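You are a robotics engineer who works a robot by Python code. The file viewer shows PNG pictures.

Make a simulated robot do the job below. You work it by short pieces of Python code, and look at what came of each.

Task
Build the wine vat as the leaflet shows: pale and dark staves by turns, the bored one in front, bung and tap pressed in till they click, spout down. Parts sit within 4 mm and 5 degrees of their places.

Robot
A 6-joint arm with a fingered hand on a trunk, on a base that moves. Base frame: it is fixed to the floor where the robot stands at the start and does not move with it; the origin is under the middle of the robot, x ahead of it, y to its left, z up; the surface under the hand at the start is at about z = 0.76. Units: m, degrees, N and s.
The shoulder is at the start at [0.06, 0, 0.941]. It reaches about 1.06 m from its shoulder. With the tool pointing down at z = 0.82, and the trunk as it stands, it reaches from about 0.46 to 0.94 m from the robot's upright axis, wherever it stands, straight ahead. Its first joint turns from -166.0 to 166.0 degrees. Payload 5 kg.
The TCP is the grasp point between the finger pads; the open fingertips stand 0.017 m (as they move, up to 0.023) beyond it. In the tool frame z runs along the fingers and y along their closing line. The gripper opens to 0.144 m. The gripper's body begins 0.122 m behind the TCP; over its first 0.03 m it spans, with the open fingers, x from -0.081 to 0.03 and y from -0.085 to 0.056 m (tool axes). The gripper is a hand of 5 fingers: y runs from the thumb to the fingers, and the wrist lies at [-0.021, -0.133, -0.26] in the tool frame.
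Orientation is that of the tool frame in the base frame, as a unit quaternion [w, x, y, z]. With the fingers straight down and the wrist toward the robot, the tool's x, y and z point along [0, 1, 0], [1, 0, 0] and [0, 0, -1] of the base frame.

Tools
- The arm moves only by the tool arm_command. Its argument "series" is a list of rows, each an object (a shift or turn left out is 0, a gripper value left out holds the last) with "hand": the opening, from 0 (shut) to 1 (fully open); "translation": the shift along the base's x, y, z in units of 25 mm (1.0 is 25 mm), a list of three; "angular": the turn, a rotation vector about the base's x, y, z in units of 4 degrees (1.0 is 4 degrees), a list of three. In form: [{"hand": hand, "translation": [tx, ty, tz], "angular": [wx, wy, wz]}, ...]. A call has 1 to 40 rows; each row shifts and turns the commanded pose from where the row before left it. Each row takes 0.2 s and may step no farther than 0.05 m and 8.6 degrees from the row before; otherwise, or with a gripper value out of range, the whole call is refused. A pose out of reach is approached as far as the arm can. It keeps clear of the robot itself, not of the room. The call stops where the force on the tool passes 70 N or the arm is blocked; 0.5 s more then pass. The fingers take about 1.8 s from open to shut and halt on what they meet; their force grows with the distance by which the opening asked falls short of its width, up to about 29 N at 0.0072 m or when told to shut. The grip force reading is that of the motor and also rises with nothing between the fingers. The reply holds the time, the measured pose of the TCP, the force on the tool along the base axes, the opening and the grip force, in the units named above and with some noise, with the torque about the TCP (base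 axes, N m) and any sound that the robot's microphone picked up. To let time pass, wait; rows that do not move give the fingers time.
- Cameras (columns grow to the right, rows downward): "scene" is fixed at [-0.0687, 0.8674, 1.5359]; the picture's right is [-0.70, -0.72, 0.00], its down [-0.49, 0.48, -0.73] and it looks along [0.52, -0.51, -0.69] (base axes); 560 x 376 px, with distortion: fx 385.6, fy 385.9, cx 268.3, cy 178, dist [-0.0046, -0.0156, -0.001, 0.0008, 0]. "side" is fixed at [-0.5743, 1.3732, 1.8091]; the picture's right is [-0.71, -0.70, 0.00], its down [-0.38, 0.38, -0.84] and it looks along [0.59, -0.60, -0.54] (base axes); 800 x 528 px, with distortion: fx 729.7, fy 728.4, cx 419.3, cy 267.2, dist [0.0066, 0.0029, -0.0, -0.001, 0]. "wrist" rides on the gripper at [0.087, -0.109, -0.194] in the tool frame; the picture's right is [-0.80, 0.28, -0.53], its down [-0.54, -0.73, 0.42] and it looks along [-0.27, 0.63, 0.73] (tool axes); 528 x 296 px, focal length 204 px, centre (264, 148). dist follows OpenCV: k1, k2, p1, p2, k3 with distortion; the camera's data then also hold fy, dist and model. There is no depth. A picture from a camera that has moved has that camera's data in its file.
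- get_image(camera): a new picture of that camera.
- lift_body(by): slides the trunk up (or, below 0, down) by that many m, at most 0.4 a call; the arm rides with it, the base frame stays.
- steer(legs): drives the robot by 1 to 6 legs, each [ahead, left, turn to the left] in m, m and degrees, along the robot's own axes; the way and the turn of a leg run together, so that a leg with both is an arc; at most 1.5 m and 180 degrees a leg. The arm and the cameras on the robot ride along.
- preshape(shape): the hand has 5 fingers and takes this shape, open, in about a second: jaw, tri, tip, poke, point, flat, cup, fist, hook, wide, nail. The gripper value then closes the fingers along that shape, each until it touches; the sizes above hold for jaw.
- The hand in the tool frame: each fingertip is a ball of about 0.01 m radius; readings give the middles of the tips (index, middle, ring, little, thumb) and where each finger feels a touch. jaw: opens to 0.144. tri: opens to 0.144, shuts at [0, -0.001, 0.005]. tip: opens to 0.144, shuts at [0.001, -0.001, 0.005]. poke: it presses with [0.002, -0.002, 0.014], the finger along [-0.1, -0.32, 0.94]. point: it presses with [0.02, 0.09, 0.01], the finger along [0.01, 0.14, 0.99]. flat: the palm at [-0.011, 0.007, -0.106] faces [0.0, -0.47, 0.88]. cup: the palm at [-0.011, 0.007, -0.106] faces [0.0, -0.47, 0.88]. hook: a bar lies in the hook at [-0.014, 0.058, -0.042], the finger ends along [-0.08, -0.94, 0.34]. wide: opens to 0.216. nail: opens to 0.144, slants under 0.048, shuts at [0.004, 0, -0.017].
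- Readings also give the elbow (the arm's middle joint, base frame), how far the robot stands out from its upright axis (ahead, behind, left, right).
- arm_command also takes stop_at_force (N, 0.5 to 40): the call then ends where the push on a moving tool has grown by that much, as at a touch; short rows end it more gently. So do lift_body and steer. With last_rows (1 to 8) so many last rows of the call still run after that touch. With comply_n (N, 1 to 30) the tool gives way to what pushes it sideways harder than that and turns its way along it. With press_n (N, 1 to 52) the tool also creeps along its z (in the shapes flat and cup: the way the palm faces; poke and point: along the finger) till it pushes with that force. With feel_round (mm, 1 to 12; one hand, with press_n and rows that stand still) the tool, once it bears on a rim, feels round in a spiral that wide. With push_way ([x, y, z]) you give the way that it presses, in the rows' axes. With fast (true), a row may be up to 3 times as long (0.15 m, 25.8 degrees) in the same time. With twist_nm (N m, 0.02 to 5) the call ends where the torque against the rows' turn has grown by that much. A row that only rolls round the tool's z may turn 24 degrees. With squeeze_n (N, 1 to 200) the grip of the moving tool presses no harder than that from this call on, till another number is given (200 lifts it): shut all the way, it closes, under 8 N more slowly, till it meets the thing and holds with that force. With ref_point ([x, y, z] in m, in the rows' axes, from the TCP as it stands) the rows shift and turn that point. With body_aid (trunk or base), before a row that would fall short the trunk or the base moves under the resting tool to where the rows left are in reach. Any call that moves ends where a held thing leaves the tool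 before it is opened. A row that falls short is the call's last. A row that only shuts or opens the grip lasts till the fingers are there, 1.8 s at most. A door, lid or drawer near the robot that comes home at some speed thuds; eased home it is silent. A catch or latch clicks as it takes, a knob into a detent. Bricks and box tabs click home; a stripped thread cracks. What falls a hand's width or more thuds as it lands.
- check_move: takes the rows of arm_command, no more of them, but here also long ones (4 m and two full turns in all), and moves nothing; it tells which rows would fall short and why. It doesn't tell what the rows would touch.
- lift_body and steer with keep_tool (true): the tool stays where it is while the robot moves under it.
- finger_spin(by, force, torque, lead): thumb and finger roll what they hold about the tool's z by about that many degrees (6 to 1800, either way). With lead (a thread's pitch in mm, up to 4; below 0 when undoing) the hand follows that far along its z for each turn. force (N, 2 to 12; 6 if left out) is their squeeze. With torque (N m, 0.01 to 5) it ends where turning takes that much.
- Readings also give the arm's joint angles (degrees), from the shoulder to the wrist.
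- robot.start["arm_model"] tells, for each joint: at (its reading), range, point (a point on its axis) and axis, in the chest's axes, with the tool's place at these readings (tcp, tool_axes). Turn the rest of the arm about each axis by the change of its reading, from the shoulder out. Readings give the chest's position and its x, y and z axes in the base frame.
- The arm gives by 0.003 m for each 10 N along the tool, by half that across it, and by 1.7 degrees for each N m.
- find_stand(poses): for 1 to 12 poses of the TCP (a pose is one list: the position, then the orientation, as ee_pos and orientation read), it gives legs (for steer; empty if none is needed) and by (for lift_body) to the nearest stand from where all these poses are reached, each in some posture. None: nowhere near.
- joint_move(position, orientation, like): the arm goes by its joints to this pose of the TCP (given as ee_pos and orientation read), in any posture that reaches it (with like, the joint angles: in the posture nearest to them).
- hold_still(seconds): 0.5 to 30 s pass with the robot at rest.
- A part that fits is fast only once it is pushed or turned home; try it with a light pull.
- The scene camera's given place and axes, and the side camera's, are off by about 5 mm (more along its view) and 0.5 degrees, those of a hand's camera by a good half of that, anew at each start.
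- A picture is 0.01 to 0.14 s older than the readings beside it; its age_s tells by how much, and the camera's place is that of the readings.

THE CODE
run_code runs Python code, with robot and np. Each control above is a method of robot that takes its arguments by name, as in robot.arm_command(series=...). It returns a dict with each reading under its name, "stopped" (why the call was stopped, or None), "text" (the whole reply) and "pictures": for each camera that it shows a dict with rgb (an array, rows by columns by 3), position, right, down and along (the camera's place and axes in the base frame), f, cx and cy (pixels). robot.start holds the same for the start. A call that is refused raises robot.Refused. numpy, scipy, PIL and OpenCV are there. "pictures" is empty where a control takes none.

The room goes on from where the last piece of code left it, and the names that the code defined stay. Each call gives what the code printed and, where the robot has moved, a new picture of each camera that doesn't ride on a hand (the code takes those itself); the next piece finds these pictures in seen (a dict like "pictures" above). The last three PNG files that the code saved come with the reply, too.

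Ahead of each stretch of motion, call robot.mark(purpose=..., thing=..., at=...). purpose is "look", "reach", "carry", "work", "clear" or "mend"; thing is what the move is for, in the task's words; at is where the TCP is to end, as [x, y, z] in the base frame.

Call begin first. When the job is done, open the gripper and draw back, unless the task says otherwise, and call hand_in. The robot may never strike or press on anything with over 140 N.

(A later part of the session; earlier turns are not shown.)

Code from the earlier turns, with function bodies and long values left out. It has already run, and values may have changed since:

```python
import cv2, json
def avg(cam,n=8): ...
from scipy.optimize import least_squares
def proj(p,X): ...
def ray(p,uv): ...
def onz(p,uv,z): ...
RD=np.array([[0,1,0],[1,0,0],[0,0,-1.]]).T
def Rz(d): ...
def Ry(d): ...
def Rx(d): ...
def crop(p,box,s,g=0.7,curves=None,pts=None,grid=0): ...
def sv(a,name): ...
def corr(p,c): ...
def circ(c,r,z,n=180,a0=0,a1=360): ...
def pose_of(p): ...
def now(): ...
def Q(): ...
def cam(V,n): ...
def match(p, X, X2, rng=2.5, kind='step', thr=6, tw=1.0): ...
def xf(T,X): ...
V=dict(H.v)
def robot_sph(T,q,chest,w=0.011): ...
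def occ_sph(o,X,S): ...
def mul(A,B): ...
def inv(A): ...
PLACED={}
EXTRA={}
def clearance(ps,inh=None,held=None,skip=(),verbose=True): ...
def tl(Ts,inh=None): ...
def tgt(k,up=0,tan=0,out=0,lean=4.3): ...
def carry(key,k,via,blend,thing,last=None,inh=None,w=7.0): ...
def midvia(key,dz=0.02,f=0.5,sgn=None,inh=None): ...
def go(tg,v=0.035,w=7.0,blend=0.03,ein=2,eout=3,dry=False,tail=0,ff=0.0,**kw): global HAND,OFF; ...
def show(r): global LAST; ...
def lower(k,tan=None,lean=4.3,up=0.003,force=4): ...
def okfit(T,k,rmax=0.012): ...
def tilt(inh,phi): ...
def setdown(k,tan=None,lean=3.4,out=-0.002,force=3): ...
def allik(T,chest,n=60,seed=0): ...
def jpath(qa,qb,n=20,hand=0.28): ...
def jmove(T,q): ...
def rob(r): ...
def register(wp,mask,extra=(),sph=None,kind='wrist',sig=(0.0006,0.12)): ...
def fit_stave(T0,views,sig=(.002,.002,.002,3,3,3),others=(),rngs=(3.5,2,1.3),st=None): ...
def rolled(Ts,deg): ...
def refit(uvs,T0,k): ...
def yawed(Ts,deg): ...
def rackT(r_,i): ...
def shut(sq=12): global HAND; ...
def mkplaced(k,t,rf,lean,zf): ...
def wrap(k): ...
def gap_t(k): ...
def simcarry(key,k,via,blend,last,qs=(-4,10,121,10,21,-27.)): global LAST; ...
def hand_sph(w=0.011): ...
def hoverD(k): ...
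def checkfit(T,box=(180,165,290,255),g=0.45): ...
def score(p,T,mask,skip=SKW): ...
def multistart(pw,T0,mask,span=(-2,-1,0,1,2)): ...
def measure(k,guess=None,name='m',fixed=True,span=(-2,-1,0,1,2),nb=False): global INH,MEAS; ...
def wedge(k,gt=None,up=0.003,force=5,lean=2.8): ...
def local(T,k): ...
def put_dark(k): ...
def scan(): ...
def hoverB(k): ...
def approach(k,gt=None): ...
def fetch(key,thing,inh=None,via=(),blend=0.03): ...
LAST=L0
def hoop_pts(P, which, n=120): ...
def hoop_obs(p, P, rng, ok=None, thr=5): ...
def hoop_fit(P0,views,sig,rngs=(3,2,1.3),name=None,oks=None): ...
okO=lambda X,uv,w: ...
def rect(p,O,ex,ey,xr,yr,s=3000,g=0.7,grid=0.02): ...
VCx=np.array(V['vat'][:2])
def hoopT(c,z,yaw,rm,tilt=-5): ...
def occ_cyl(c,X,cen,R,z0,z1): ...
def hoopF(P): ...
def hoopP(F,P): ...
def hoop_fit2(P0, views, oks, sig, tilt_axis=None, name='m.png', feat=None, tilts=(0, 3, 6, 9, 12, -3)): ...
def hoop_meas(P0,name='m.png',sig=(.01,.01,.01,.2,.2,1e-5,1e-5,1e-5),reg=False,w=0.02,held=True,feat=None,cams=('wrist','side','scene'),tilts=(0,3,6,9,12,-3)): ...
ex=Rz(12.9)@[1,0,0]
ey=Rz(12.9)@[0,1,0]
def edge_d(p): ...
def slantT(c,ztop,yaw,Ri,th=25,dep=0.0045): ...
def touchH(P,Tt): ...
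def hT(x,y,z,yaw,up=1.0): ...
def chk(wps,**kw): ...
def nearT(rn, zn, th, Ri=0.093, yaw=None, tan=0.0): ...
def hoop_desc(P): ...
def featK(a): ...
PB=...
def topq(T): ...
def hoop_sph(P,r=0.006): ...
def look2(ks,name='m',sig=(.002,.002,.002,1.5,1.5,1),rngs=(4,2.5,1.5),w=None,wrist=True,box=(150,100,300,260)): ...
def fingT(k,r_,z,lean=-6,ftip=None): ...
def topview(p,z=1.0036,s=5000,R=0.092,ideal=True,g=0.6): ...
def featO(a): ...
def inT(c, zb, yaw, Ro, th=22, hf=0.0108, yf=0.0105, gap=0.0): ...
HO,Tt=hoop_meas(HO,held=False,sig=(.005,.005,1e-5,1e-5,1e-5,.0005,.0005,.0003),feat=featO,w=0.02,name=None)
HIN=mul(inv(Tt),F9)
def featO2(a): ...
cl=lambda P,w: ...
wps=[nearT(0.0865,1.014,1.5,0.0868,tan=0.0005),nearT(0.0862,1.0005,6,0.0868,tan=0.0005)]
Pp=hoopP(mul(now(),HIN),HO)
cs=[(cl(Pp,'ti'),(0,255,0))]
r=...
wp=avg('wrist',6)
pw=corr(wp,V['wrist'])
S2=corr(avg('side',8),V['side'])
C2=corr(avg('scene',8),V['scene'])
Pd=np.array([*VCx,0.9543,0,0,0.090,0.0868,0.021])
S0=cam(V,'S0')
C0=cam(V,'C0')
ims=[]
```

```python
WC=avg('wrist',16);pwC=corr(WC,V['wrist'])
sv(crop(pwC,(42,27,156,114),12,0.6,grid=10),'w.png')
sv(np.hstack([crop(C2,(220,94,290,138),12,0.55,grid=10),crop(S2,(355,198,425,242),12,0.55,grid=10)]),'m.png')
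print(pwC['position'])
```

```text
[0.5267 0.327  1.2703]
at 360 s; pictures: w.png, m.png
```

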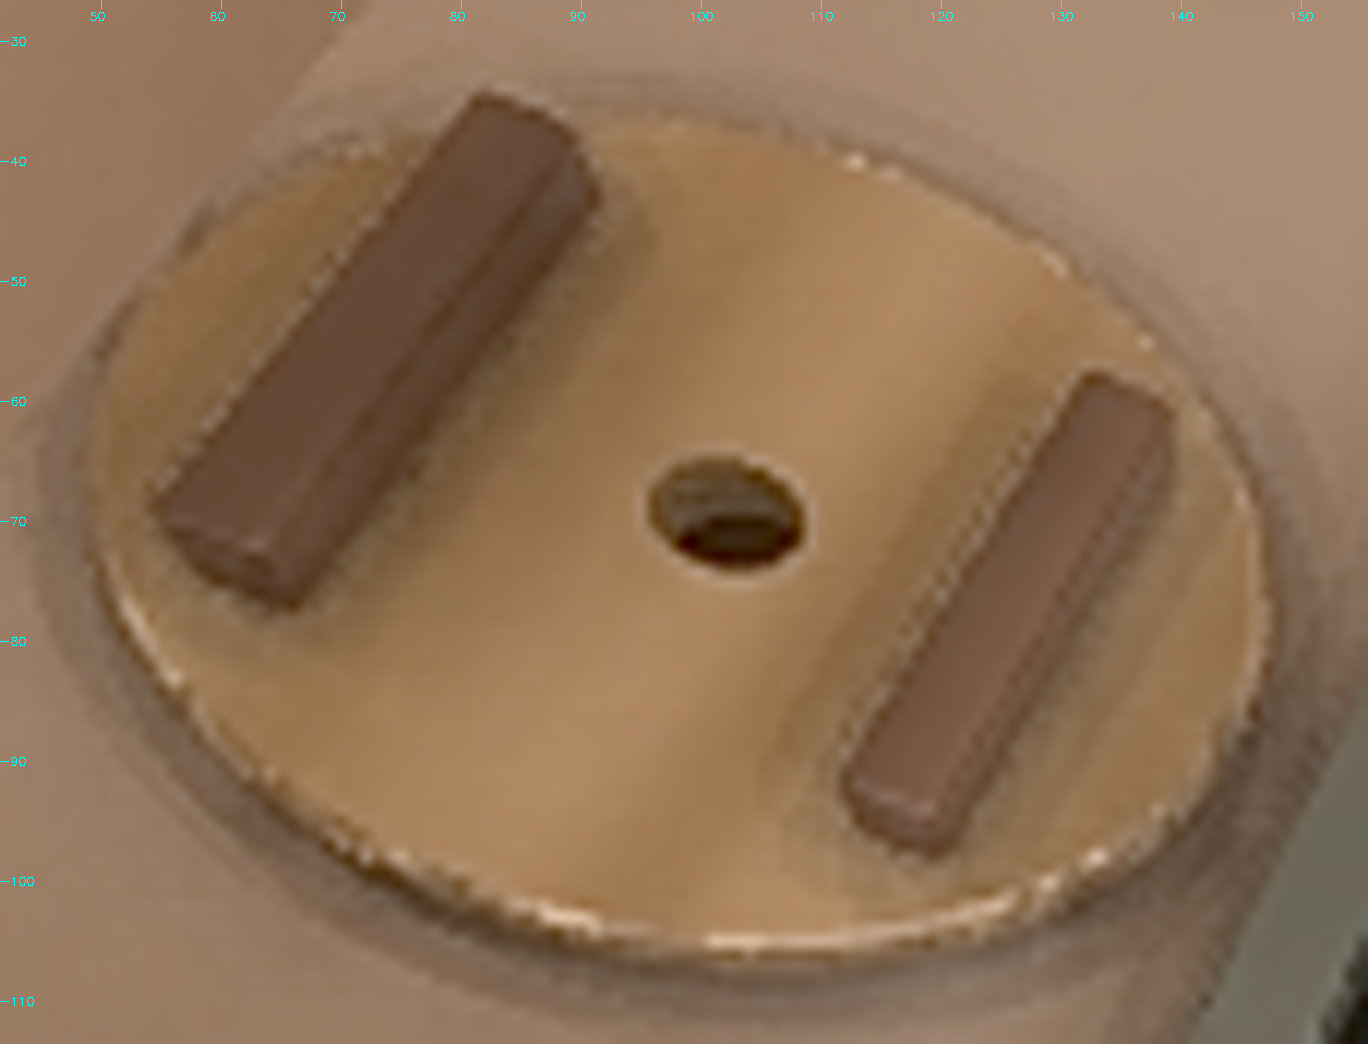

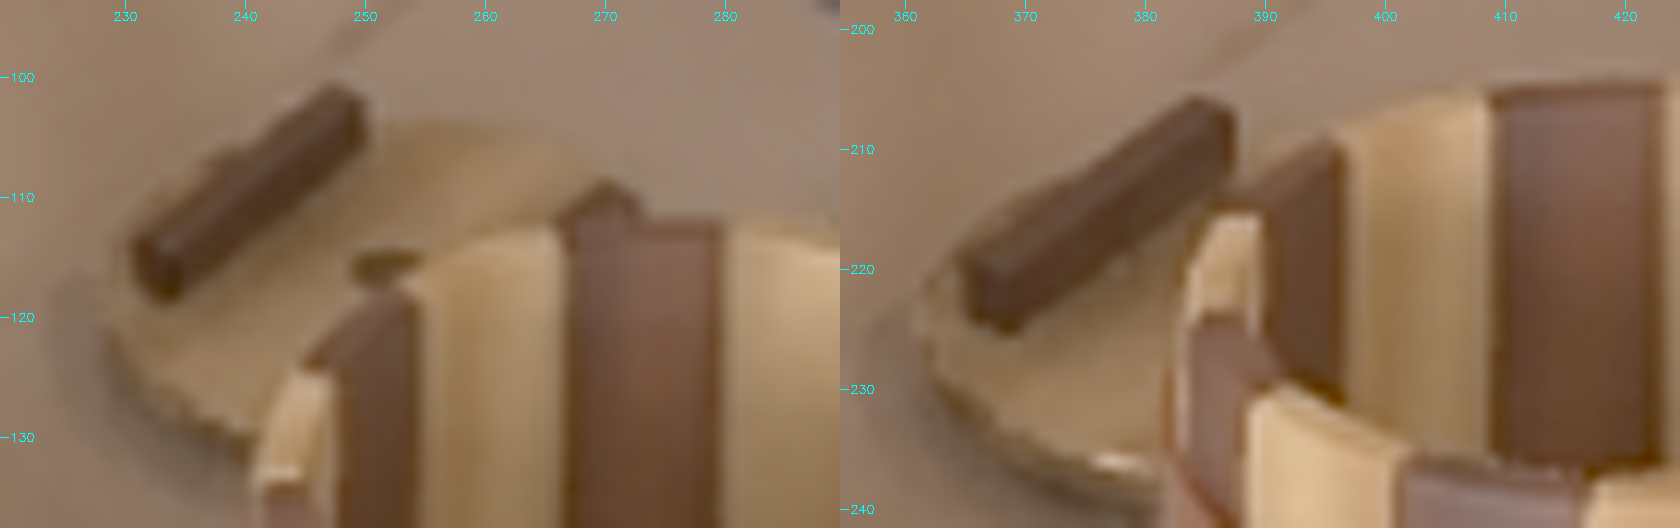

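```python
def seg(A,B,n,m=0.12):
    t=np.linspace(m,1-m,n)[:,None];A=np.array(A,float);B=np.array(B,float);return A+(B-A)*t,A+(B-A)*(t+0.01)
def box_sil(cl_,lo,hi):
    # silhouette edges (as corner index pairs) of a box seen from cl_ (box frame)
    vis={(a,s):(cl_[a]<lo[a] if s==0 else cl_[a]>hi[a]) for a in range(3) for s in (0,1)};E=[]
    for a in range(3):
        b,c=[i for i in range(3) if i!=a]
        for sb in (0,1):
            for sc in (0,1):
                if vis[(b,sb)]!=vis[(c,sc)]:
                    i0=[0,0,0];i0[b]=sb;i0[c]=sc;i1=list(i0);i1[a]=1;E.append((i0,i1,a))
    return E
def arc(c,r,z,a0,a1,n):
    a=np.radians(np.linspace(a0,a1,n));f=lambda a:np.stack([c[0]+r*np.cos(a),c[1]+r*np.sin(a),np.full(n,z)],1);return f(a),f(a+0.01)
def gfit(model,P0,sig,views,rngs=(3,2,1.3),oks=None,name=None,thr=5,pad=6,H=620):
    # model(P,p,Pref) -> X,X2 in world; topology taken from Pref
    P0=np.array(P0,float);P=P0.copy();sig=np.array(sig,float)
    for rng in rngs:
        Pr=P.copy();O=[]
        for i,p in enumerate(views):
            X,X2=model(P,p,Pr);uv,n,g,b=match(p,X,X2,rng,'step',thr,0.6)
            if oks and oks[i]: g&=oks[i](X)
            O.append((np.where(g)[0],uv[g],n[g]))
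        res=lambda P:[((proj(p,model(P,p,Pr)[0][ix])-uv)*n).sum(1) if len(ix) else np.zeros(0) for p,(ix,uv,n) in zip(views,O)]
        P=least_squares(lambda P:np.concatenate([rob(x/0.4) for x in res(P)]+[(P-P0)/sig]),P,x_scale=sig,max_nfev=20).x
    print(np.round(P,4),[(len(x),round(float(np.sqrt(np.mean(x**2))),2)) for x in res(P) if len(x)])
    if name:
        ims=[]
        for p,o in zip(views,O):
            uv=proj(p,model(P,p,P)[0]);H_,W_=p['rgb'].shape[:2]
            b=(max(0,int(uv[:,0].min())-pad),max(0,int(uv[:,1].min())-pad),min(W_,int(uv[:,0].max())+pad),min(H_,int(uv[:,1].max())+pad))
            s=min((H-10)/(b[3]-b[1]),1850/len(views)/(b[2]-b[0]));a=crop(p,b,s,0.6,None,o[1])
            for q_ in (uv-np.array(b[:2])+0.5)*s-0.5: cv2.circle(a,tuple(np.round(q_*16).astype(int)),16,(0,255,0),-1,cv2.LINE_AA,4)
            ims.append(np.pad(a,((0,H-a.shape[0]),(0,0),(0,0))))
        sv(np.hstack(ims),name)
    return P
def lidF(P): return np.array(P[:3]),Rz(P[3])@Ry(P[4])@Rx(P[5])
def lid_model(P,p,Pr):
    # P: x,y,z(top face),yaw,pitch,roll, R, rhole, bin, bout, half length, height
    c=xf(inv(lidF(Pr)),p['position'][None])[0];az=np.degrees(np.arctan2(c[1],c[0]));S=[arc([0,0],P[7],0,0,350,24),arc([0,0],P[6],0,az+95,az+265,30)]
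    for sg in (1,-1):
        bx=lambda P:(np.array([min(sg*P[8],sg*P[9]),-P[10],0]),np.array([max(sg*P[8],sg*P[9]),P[10],P[11]]))
        B=np.array(bx(P))
        for i0,i1,a in box_sil(c,*bx(Pr)): S.append(seg(B[i0,[0,1,2]],B[i1,[0,1,2]],14 if a==1 else 3,0.08 if a==1 else 0.3))
    F=lidF(P);return xf(F,np.vstack([s[0] for s in S])),xf(F,np.vstack([s[1] for s in S]))
okv=lambda p:(lambda X:~occ_cyl(p['position'],X,VCx,0.088,0.76,1.008) & ~occ_far(p,X))
def occ_far(p,X):
    out=np.zeros(len(X),bool);d=p['position']-X;d/=np.linalg.norm(d,axis=1)[:,None]
    for t in np.linspace(0.05,0.8,150):
        Y=X+d*t;out|=(np.hypot(Y[:,0]-VCx[0],Y[:,1]-VCx[1])<0.088+(1.004-Y[:,2])*0.07)&(Y[:,2]<1.008)
    return out
LID=gfit(lid_model,[0.7747,0.130,0.782,13,0,0,0.082,0.0105,0.041,0.057,0.05,0.018],[.005,.005,.005,3,1e-4,1e-4,.004,.002,.004,.004,.004,.004],[pwC,C2,S2],oks=[None,okv(C2),okv(S2)],name='m.png',rngs=(4,3,2,1.3))
```

```text
[ 0.7791  0.1259  0.778  12.9233  0.      0.      0.0822  0.0112  0.0408  0.0551  0.0489  0.0186] [(133, 0.36), (68, 0.37), (49, 0.42)]
at 360 s; pictures: m.png
```

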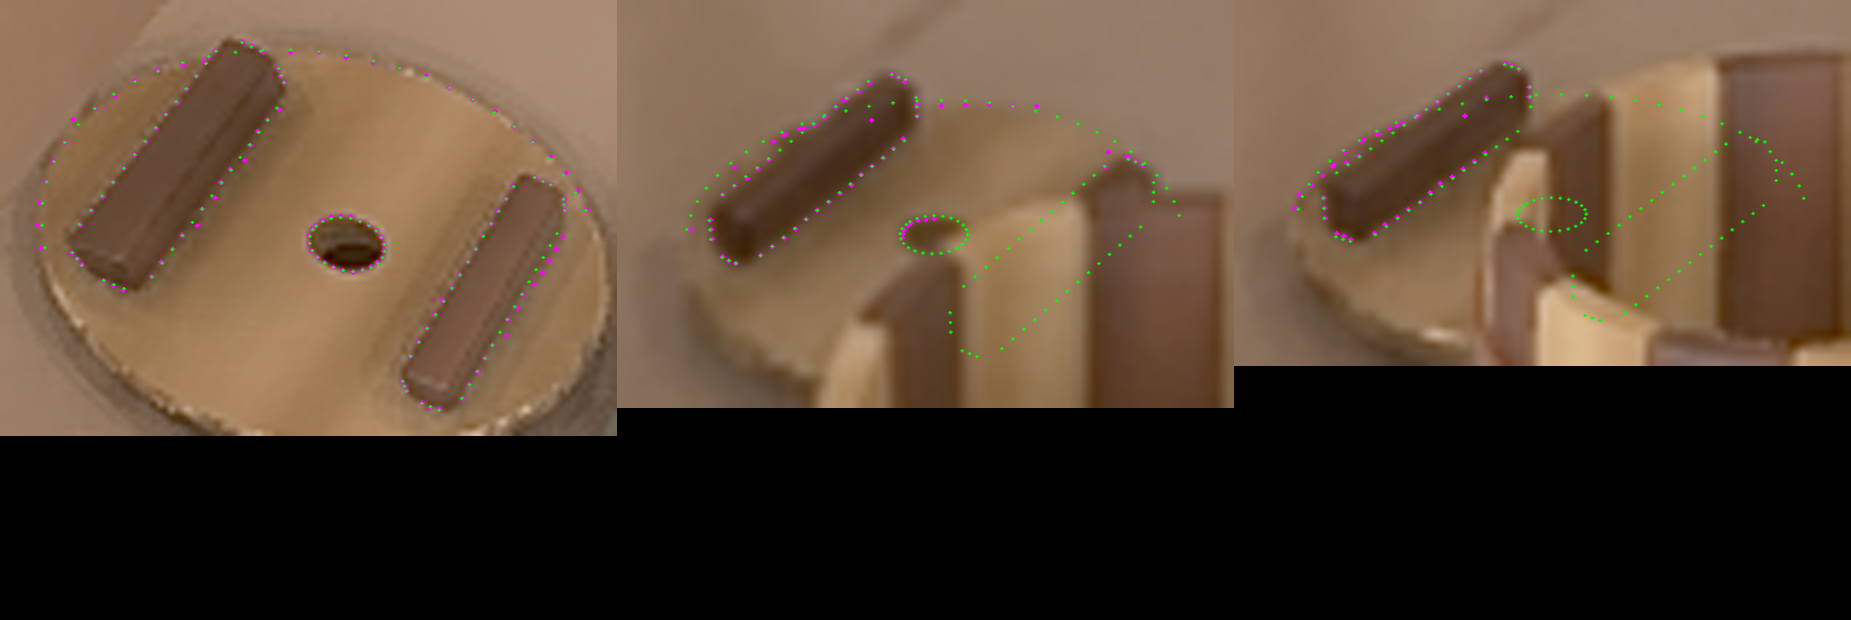

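```python
GL=(np.array([LID[0],LID[1],LID[2]+0.020]),Rz(LID[3])@RD)
p,R=now()
wps=[(np.array([0.60,0.18,1.03]),Rz(-30)@Ry(5)@RD,0.6),(GL[0]+[-0.02,0.0,0.12],GL[1],0.9),(GL[0]+[0,0,0.04],GL[1],0.9)]
kw=dict(blend=[0.08,0.05,0],w=7.5)
ps=chk(wps,**kw);clearance(ps)
```

```text
n=19 err=0.0000 minsv=0.040 margin=43 maxstep=17 end=[ -7.  39.  89.   9.  18. -22.]
every row is in reach
fingertips at the last pose, as now bent (base frame): [[0.802, 0.144, 0.834], [0.807, 0.12, 0.834], [0.778, 0.09, 0.917], [0.78, 0.073, 0.927], [0.753, 0.12, 0.834]]
p3:39 p3:40 p4:39 p4:35 p4:33 p4:35 p4:41 p4:52 p4:66 p4:82 p4:99 p4:115 wall:131 wall:102 wall:75 wall:52 wall:36 wall:30 wall:26 wall:24
at 360 s; pictures: scene, side
```

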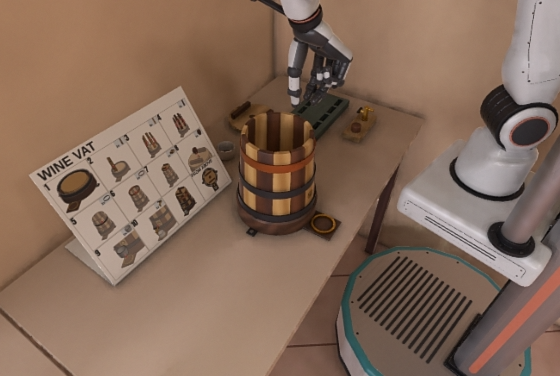

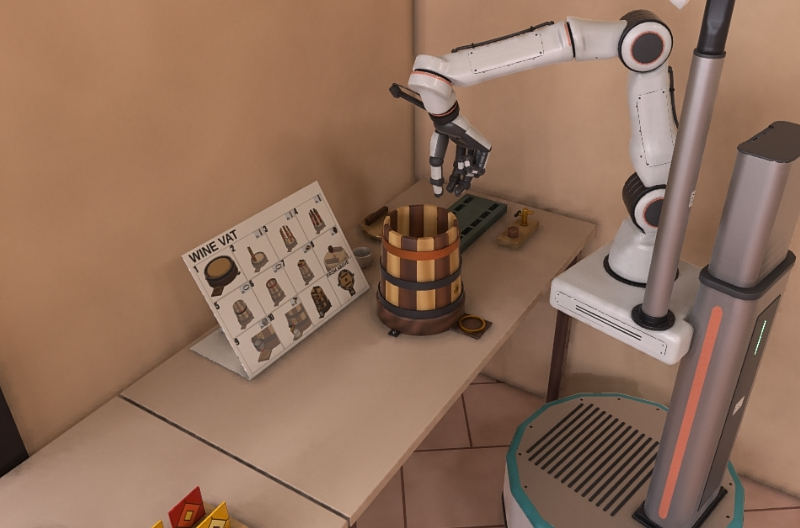

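```python
for uv in ((96,0),(69,33),(30,80),(0,114)):
    X=onz(pwC,np.array(uv,float),0.7594);print(X,(X-LID[:3])@ex,EXTRA['wall'](X[None]))
wps[0]=(np.array([0.60,0.18,1.05]),Rz(-30)@Ry(5)@RD,0.6)
ps=chk(wps,**kw);clearance(ps)
```

```text
[ 0.9092 -0.0247  0.7594] 0.09323488487783824 [0.0349]
[0.8832 0.0877 0.7594] 0.09300026062795741 [0.0329]
[0.8539 0.2174 0.7594] 0.09336621909479022 [0.03]
[0.8382 0.2956 0.7594] 0.09549886090956003 [0.0264]
n=19 err=0.0000 minsv=0.040 margin=45 maxstep=16 end=[ -7.  39.  89.   9.  18. -22.]
every row is in reach
fingertips at the last pose, as now bent (base frame): [[0.802, 0.144, 0.833], [0.807, 0.12, 0.833], [0.778, 0.09, 0.917], [0.78, 0.073, 0.927], [0.753, 0.12, 0.834]]
p3:39 p3:41 p4:41 p4:40 p4:40 p4:44 p4:51 p4:61 p4:73 p4:89 p4:106 p4:123 wall:127 wall:100 wall:74 wall:52 wall:37 wall:30 wall:26 wall:24
at 360 s; pictures: scene, side
```

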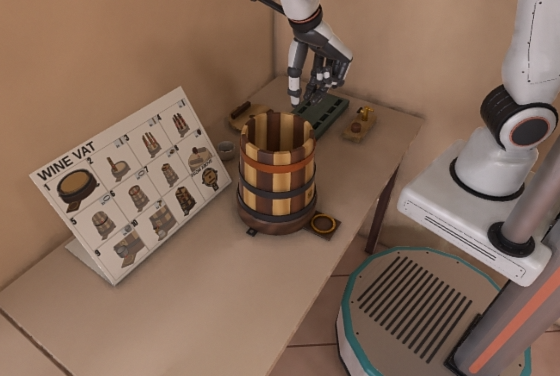

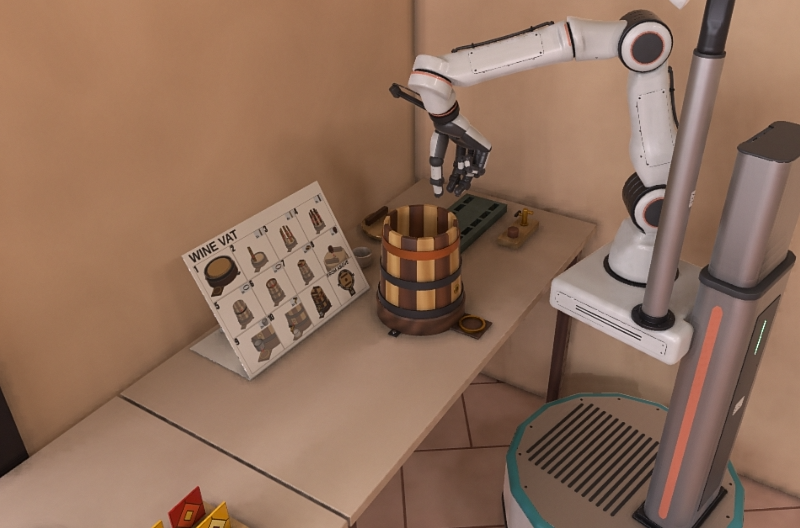

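```python
ims=[crop(cam(V,nm),(0,0,528,296),1.7,0.7,grid=50) for nm in ('W0','W2','W3','W4')]
sv(np.vstack([np.hstack(ims[:2]),np.hstack(ims[2:])]),'m.png')
sv(np.hstack([crop(S2,(380,0,460,230),4,0.7,grid=10),crop(C2,(240,0,320,130),4*230/130,0.7,grid=10)[:920]]),'h.png')
```

```text
at 360 s; pictures: m.png, h.png
```

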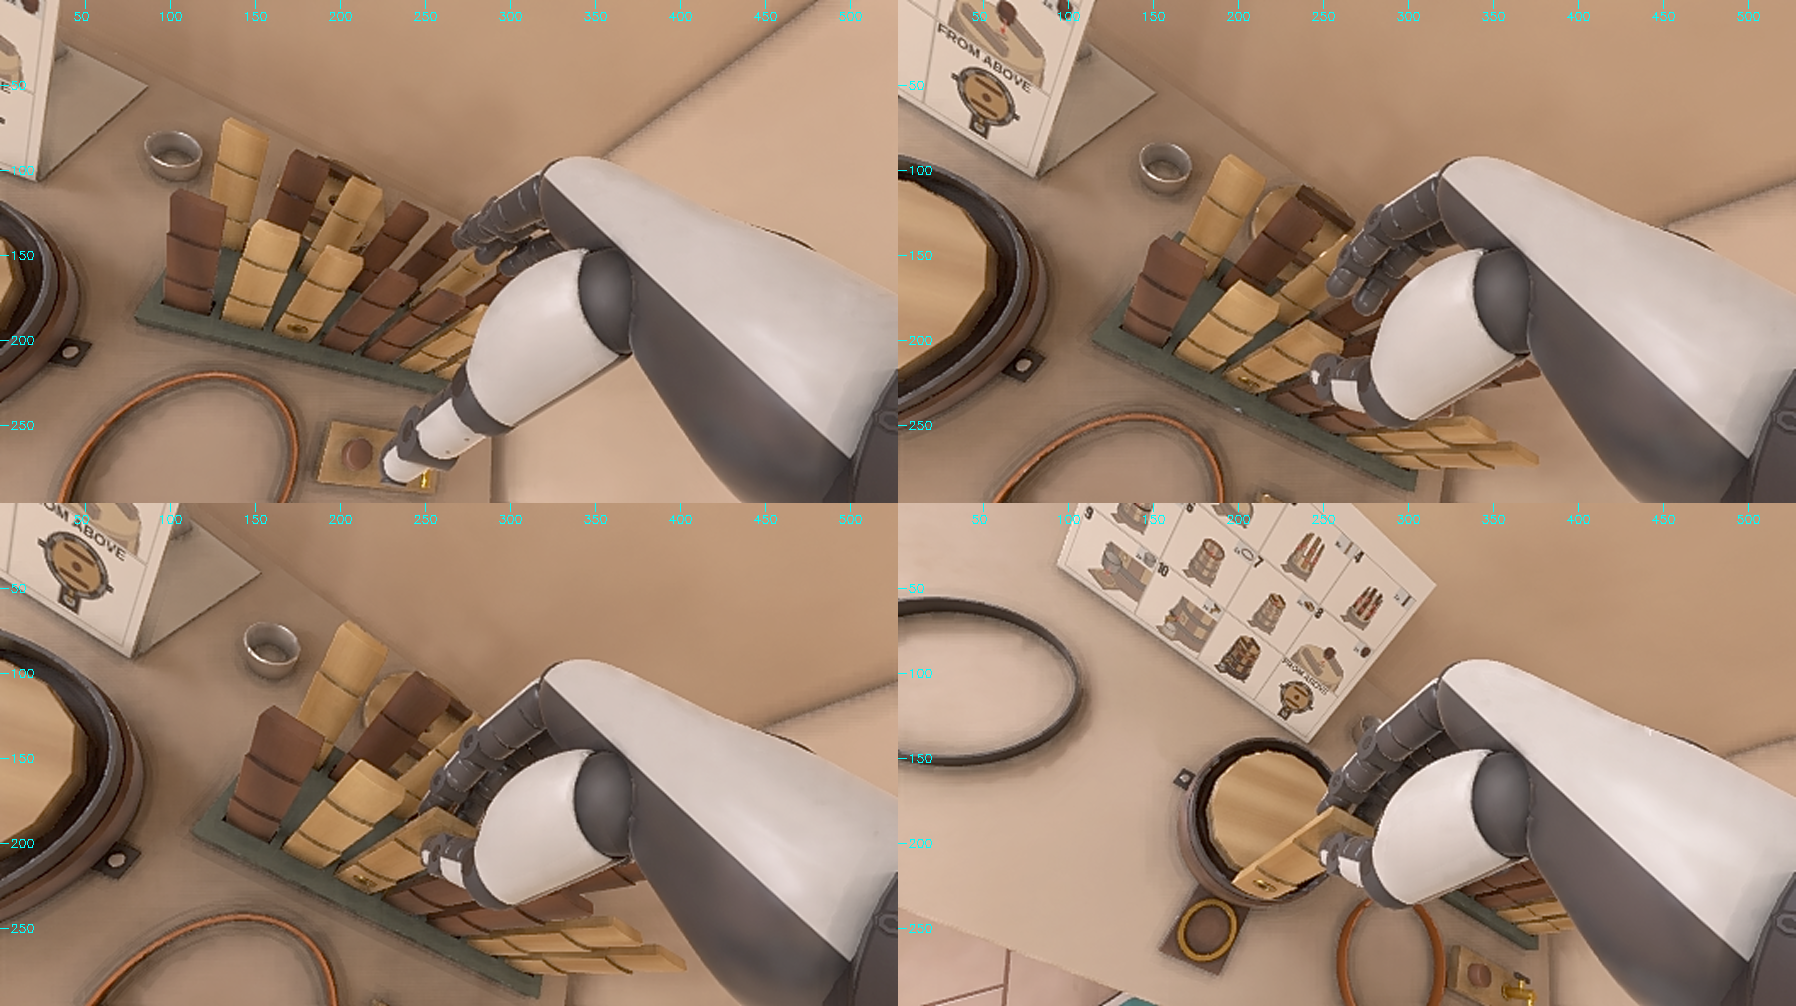

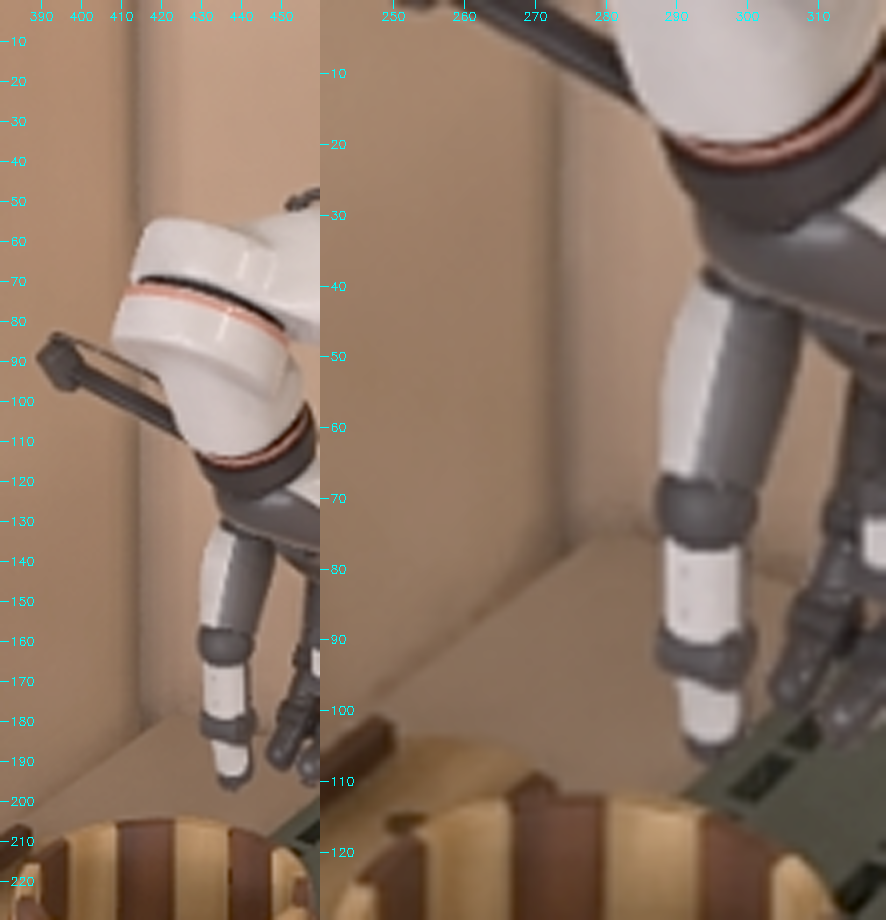

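```python
obs=[(cam(V,'W0'),(415,50)),(cam(V,'W0'),(470,8)),(cam(V,'W2'),(492,118.5)),(cam(V,'W3'),(490,119)),(cam(V,'W4'),(510,143)),(S2,(414.3,30)),(C2,(273.5,40))]
A=[];b=[]
for p_,uv in obs:
    d=ray(p_,np.array(uv,float))[:2];n=np.array([-d[1],d[0]])/np.linalg.norm(d);A.append(n);b.append(n@p_['position'][:2])
Xc=np.linalg.lstsq(np.array(A),np.array(b),rcond=None)[0];print(Xc,np.array(A)@Xc-b,(Xc-LID[:2])@ex[:2],(Xc-LID[:2])@ey[:2])
print(onz(S2,np.array([425,178.5]),0.7594),onz(C2,np.array([280.5,74.5]),0.7594))
```

```text
[ 1.0074 -0.2041] [ 0.0017 -0.002  -0.0007  0.001   0.0003  0.0001 -0.0004] 0.148933758848316 -0.372695807650234
[ 0.9376 -0.1817  0.7594] [ 0.9412 -0.1804  0.7594]
at 360 s; pictures: none, as the robot has not moved
```

```python
robot.mark(purpose='reach',thing='lid',at=[float(x) for x in GL[0]])
r=go(wps,**kw);print(r['fingertips'])
WD=avg('wrist',8);pwD=corr(WD,V['wrist']);Tt=pose_of(WD)
def okh(p,Tt=None,w=None,pad=0.003):
    S=robot_sph(Tt or now(),Q(),np.array(LAST['chest position']),w or max(0.011,LAST['gripper_width']));S[:,3]+=pad
    ft=xf(Tt or now(),np.array(LAST['fingertips']));S=np.vstack([S,np.hstack([ft,np.full((5,1),0.015)])])
    return lambda X:~occ_sph(p['position'],X,S)
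LID=gfit(lid_model,LID,[.005,.005,.005,3,1e-4,1e-4,.004,.002,.004,.004,.004,.004],[pwC,pwD,C2],oks=[None,okh(pwD),okv(C2)],name='m.png',rngs=(4,3,2,1.3))
sv(crop(pwD,(0,0,528,296),2.5,0.7),'w.png')
```

```text
t=364.4  ee_pos=[0.7794, 0.1269, 0.8376] contact=[-0.2, 0.0, 0.2] ft_torq=[0.02, -0.02, 0.02] gripper=0.1302 finger_=0.1 joint a=[-7.1, 38.4, 0.0, 89.8, 9.6, 17.4, -22.4]
   off target mm [ 0.6  0.3 -0.5] deg [ 0.12 -0.05  0.07]
[[0.0121, 0.0749, 0.0061], [-0.0123, 0.0746, 0.0064], [-0.0357, -0.0107, -0.0787], [-0.051, -0.0119, -0.088], [0.0003, -0.0758, 0.0038]]
[ 0.7796  0.1255  0.7771 12.9928  0.      0.      0.0826  0.0112  0.0409  0.0551  0.0492  0.0186] [(133, 0.38), (32, 0.8), (70, 0.37)]
at 365 s; pictures: scene, side, m.png, w.png
```

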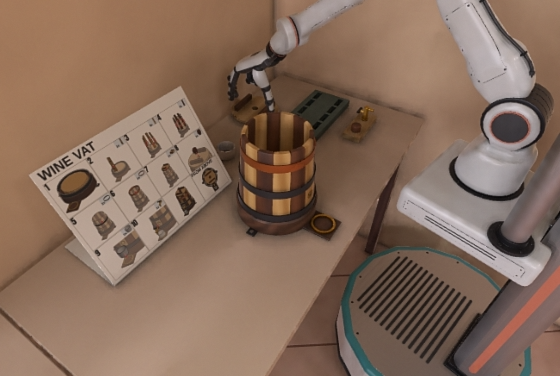

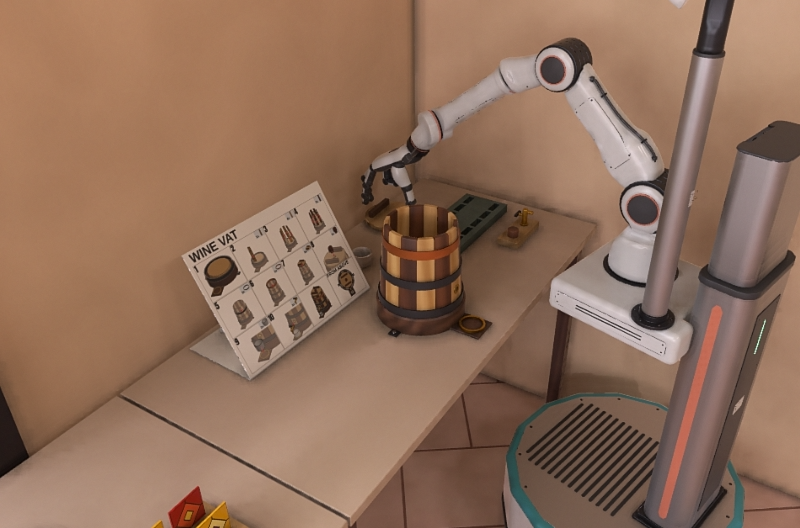

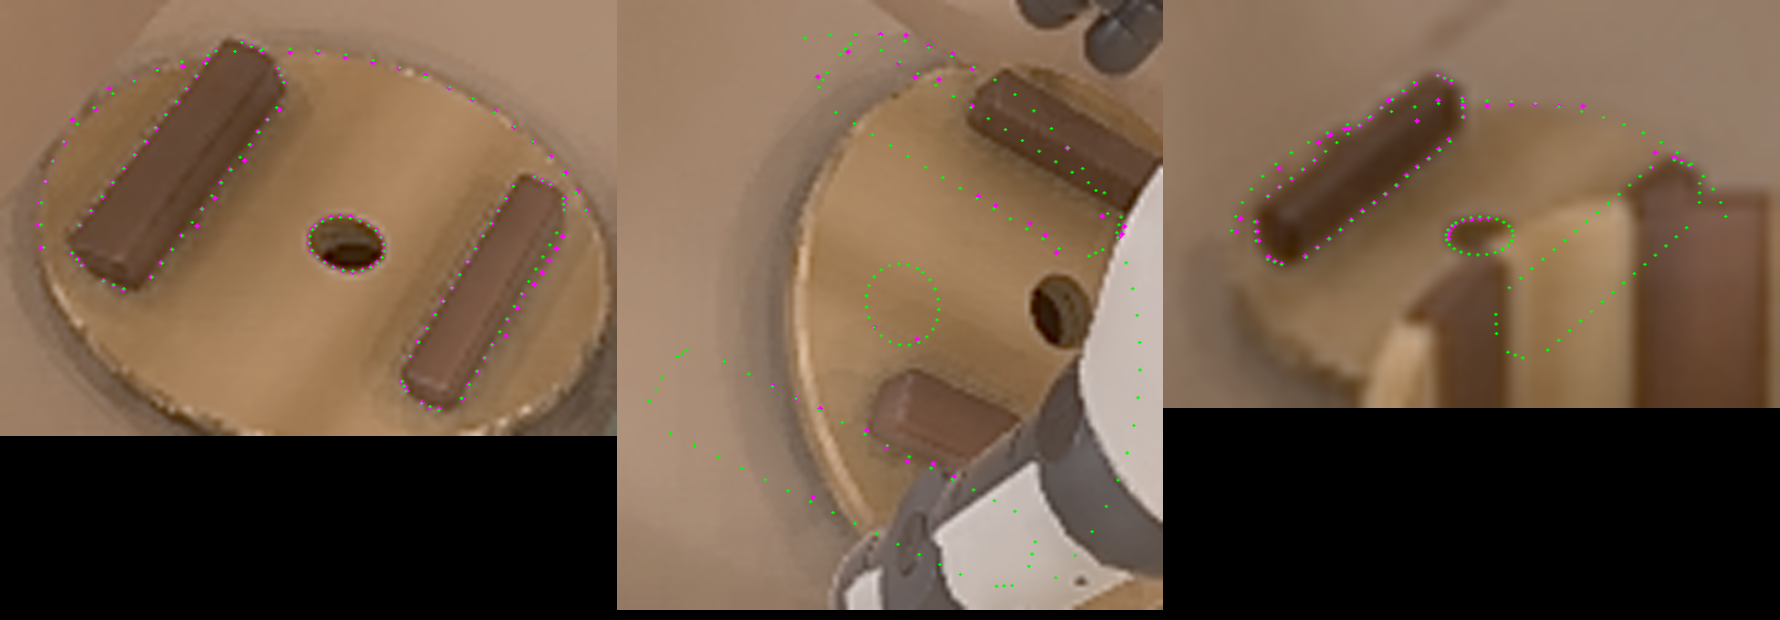

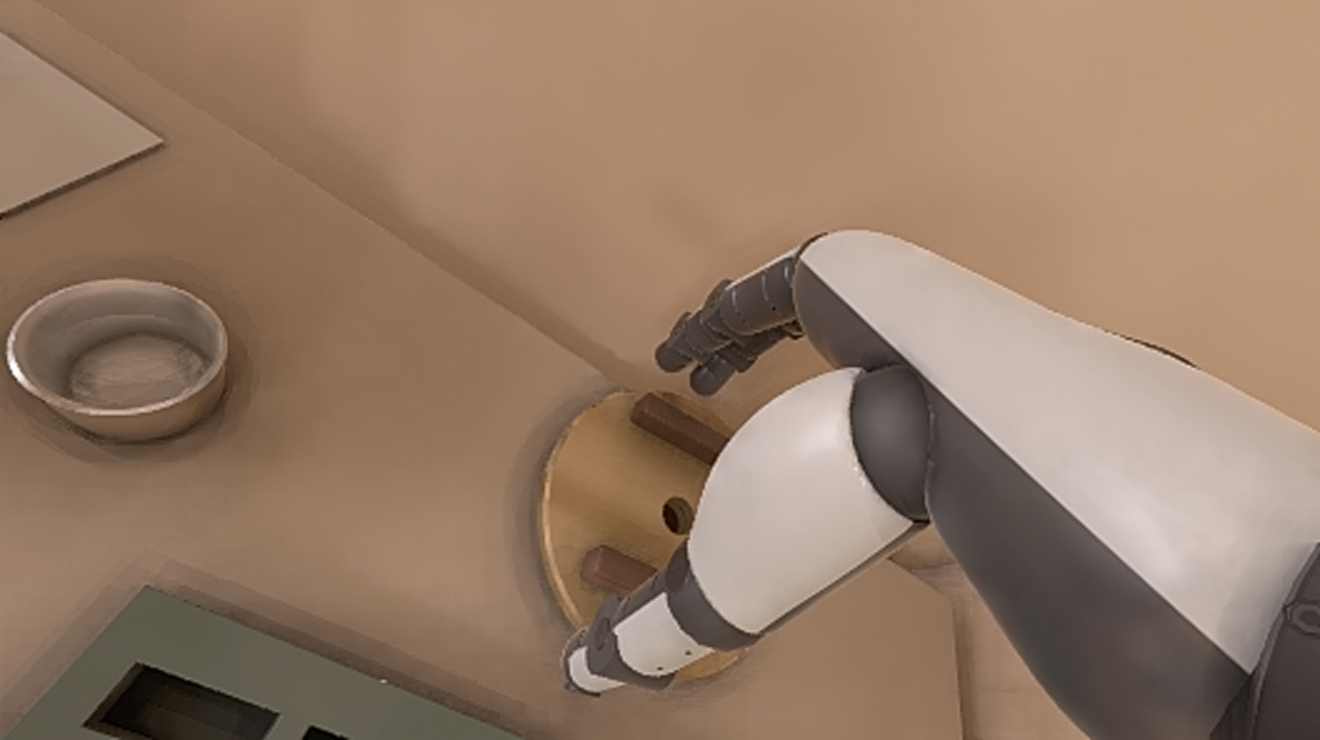

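```python
S3=corr(avg('side',6),V['side']);C3=corr(avg('scene',6),V['scene'])
rk_=xf((rackT(0,0)[0]*[1,1,0],Rz(12.62)),np.array([[-.05,.04,.7845],[.087,.04,.7845],[.087,-.373,.7845]]))
sv(crop(pwD,(0,60,340,296),4,0.7,[rk_,circ([0.6916,0.310],0.023,0.799),circ(LID[:2],LID[6],LID[2])]),'w.png')
sv(np.vstack([np.hstack([crop(C2,(205,80,295,145),8,0.55),crop(C3,(205,80,295,145),8,0.55)]),np.hstack([crop(S2,(340,185,430,250),8,0.55),crop(S3,(340,185,430,250),8,0.55)])]),'m.png')
print(LAST['text'])
```

```text
clock: 364.4
ee_pos: [0.7794, 0.1269, 0.8376]
orientation: [0.001, 0.623, 0.782, 0.002]
contact_force: [-0.2, 0.0, 0.2]
ft_torque: [0.02, -0.02, 0.02]
gripper_width: 0.1302
finger_force: 0.1
shape: tri
fingertips: [[0.0121, 0.0749, 0.0061], [-0.0123, 0.0746, 0.0064], [-0.0357, -0.0107, -0.0787], [-0.051, -0.0119, -0.088], [0.0003, -0.0758, 0.0038]]
joint angles: [-7.1, 38.4, 0.0, 89.8, 9.6, 17.4, -22.4]
elbow: [0.3129, 0.0314, 1.3209]
joints allow a turn about the tool's z of: [0.0, 0.0]
trunk travel left (down, up): [-0.478, 0.112]
robot x, y, heading: [-0.0006, -0.0022, -0.2]
stands out: [0.889, 0.319, 0.319, 0.319]
chest position: [0.0009, 0.0002, 1.0695]
chest axes: [[1.0, 0.0, -0.0016], [0.0, 1.0, -0.0007], [0.0016, 0.0007, 1.0]]
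at 365 s; pictures: w.png, m.png
```

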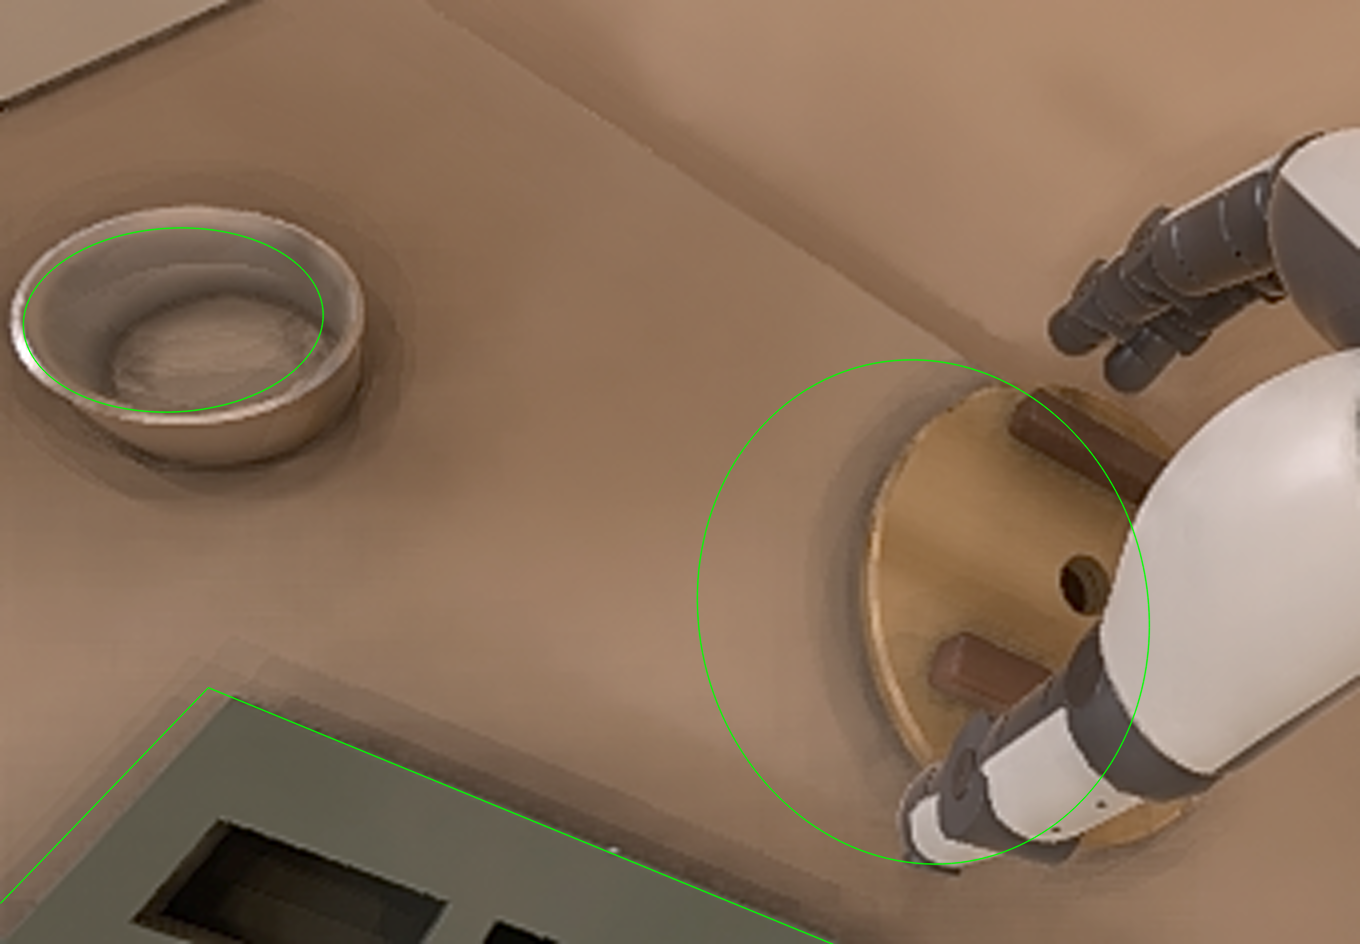

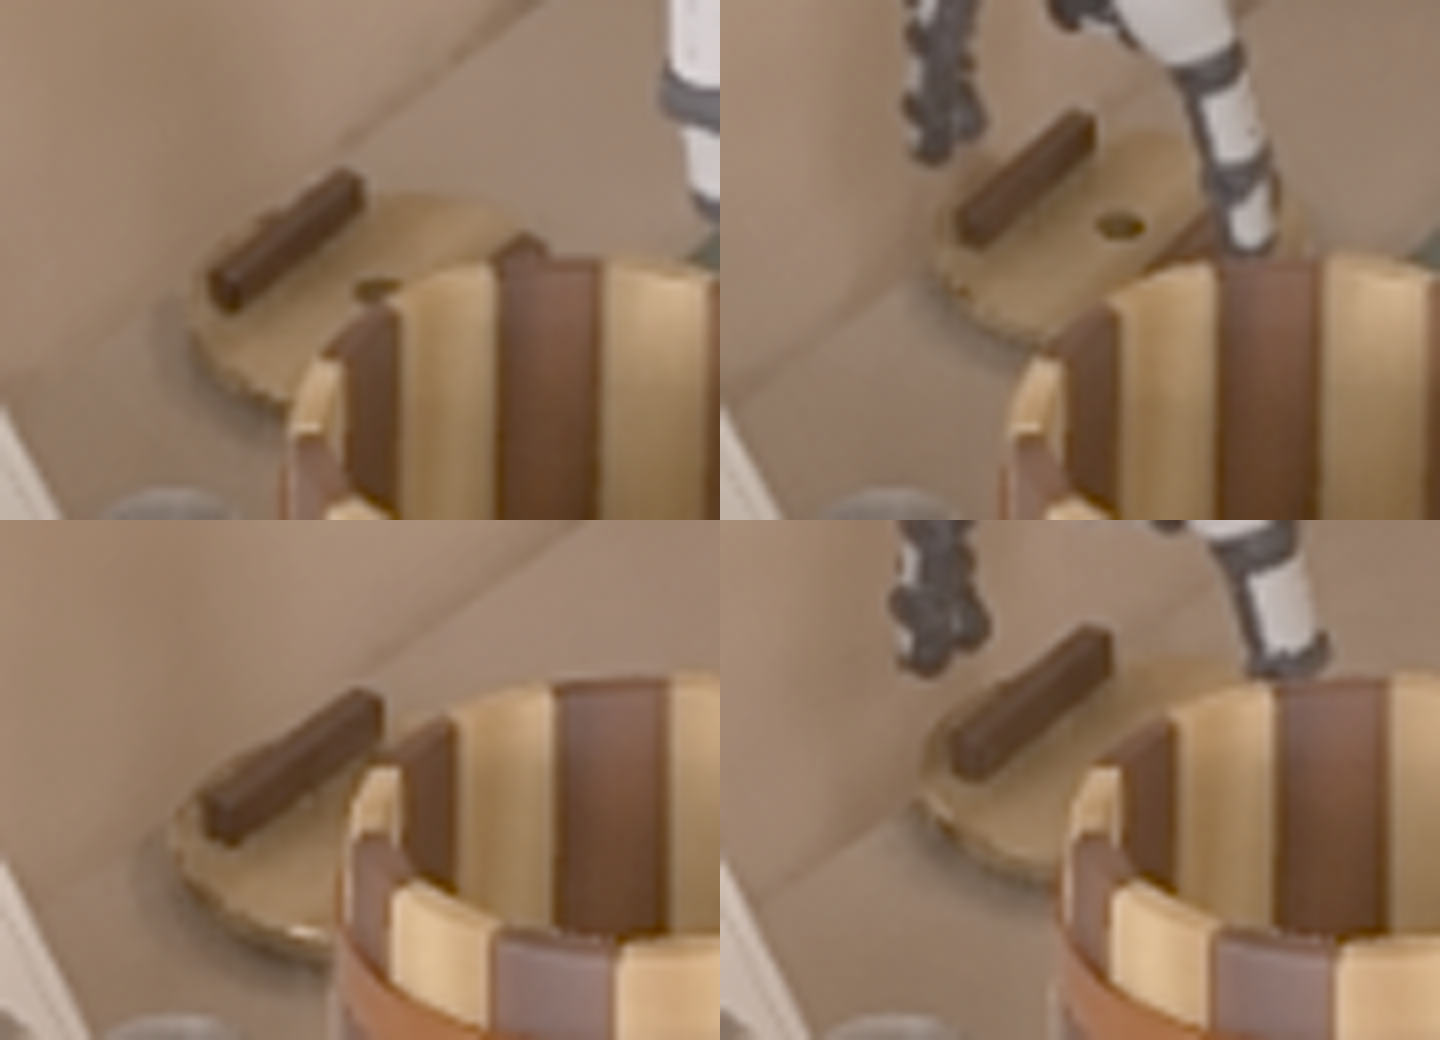

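```python
h=onz(pwD,np.array([1087/4,585/4+60]),LID[2]);print(h)
L0=LID.copy();L0[:2]=h[:2]
ok2=lambda p:(lambda X,a=okv(p),b=okh(p):a(X)&b(X))
LID2=gfit(lid_model,L0,[.005,.005,.002,5,1e-4,1e-4,.0005,.0005,.0005,.0005,.0005,.0005],[pwD,C3,S3],oks=[okh(pwD),ok2(C3),ok2(S3)],name='m.png',rngs=(5,3,2,1.3))
print('moved',(LID2[:3]-LID[:3])@Rz(12.9))
```

```text
[0.813  0.082  0.7771]
[ 0.8128  0.0835  0.7768 16.6486  0.      0.      0.0822  0.0111  0.0413  0.0549  0.0491  0.0187] [(62, 0.37), (90, 0.31), (56, 0.34)]
moved [ 0.023  -0.0484 -0.0003]
at 365 s; pictures: m.png
```

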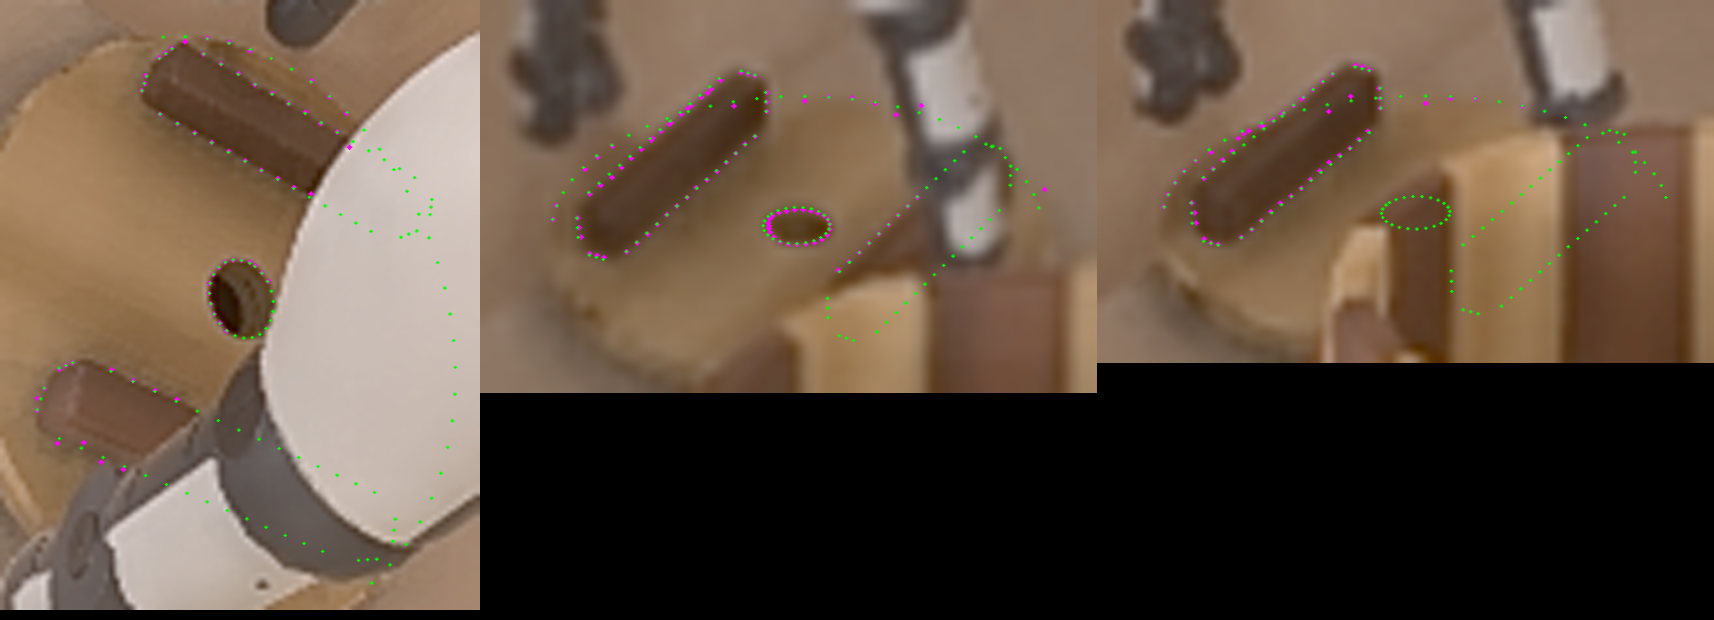

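```python
LID=LID2
GL=(np.array([LID[0],LID[1],LID[2]+0.0195]),Rz(LID[3])@RD)
robot.mark(purpose='reach',thing='lid',at=[float(x) for x in GL[0]])
wps=[(GL[0]+[0,0,0.026],GL[1],0.9)]
ps=chk(wps,v=0.02)
r=go(wps,v=0.02,ein=1,eout=2)
WE=avg('wrist',8);pwE=corr(WE,V['wrist']);S3=corr(avg('side',6),V['side']);C3=corr(avg('scene',6),V['scene'])
LID2=gfit(lid_model,LID,[.005,.005,.002,5,1e-4,1e-4,.0005,.0005,.0005,.0005,.0005,.0005],[pwE,C3,S3],oks=[okh(pwE),ok2(C3),ok2(S3)],name='m.png',rngs=(4,3,2,1.3))
```

```text
n=6 err=0.0000 minsv=0.040 margin=58 maxstep=6 end=[ -2.  45.  81.  21.  23. -42.]
every row is in reach
fingertips at the last pose, as now bent (base frame): [[0.88, 0.117, 0.817], [0.887, 0.094, 0.817], [0.812, 0.048, 0.902], [0.815, 0.032, 0.911], [0.739, 0.062, 0.819]]
t=366.0  ee_pos=[0.8132, 0.0827, 0.8236] contact=[-0.2, -0.5, 0.0] ft_torq=[0.03, 0.0, -0.01] gripper=0.1302 finger_=0.0 joint a=[-2.2, 44.4, 0.0, 81.7, 21.0, 22.8, -42.9]
   off target mm [-1.1  0.   0.2] deg [-0.13  0.15  0.3 ]
[ 0.8126  0.0832  0.7772 16.7115  0.      0.      0.082   0.0113  0.0414  0.0544  0.0491  0.0193] [(97, 0.25), (97, 0.28), (57, 0.36)]
at 366 s; pictures: scene, side, m.png
```

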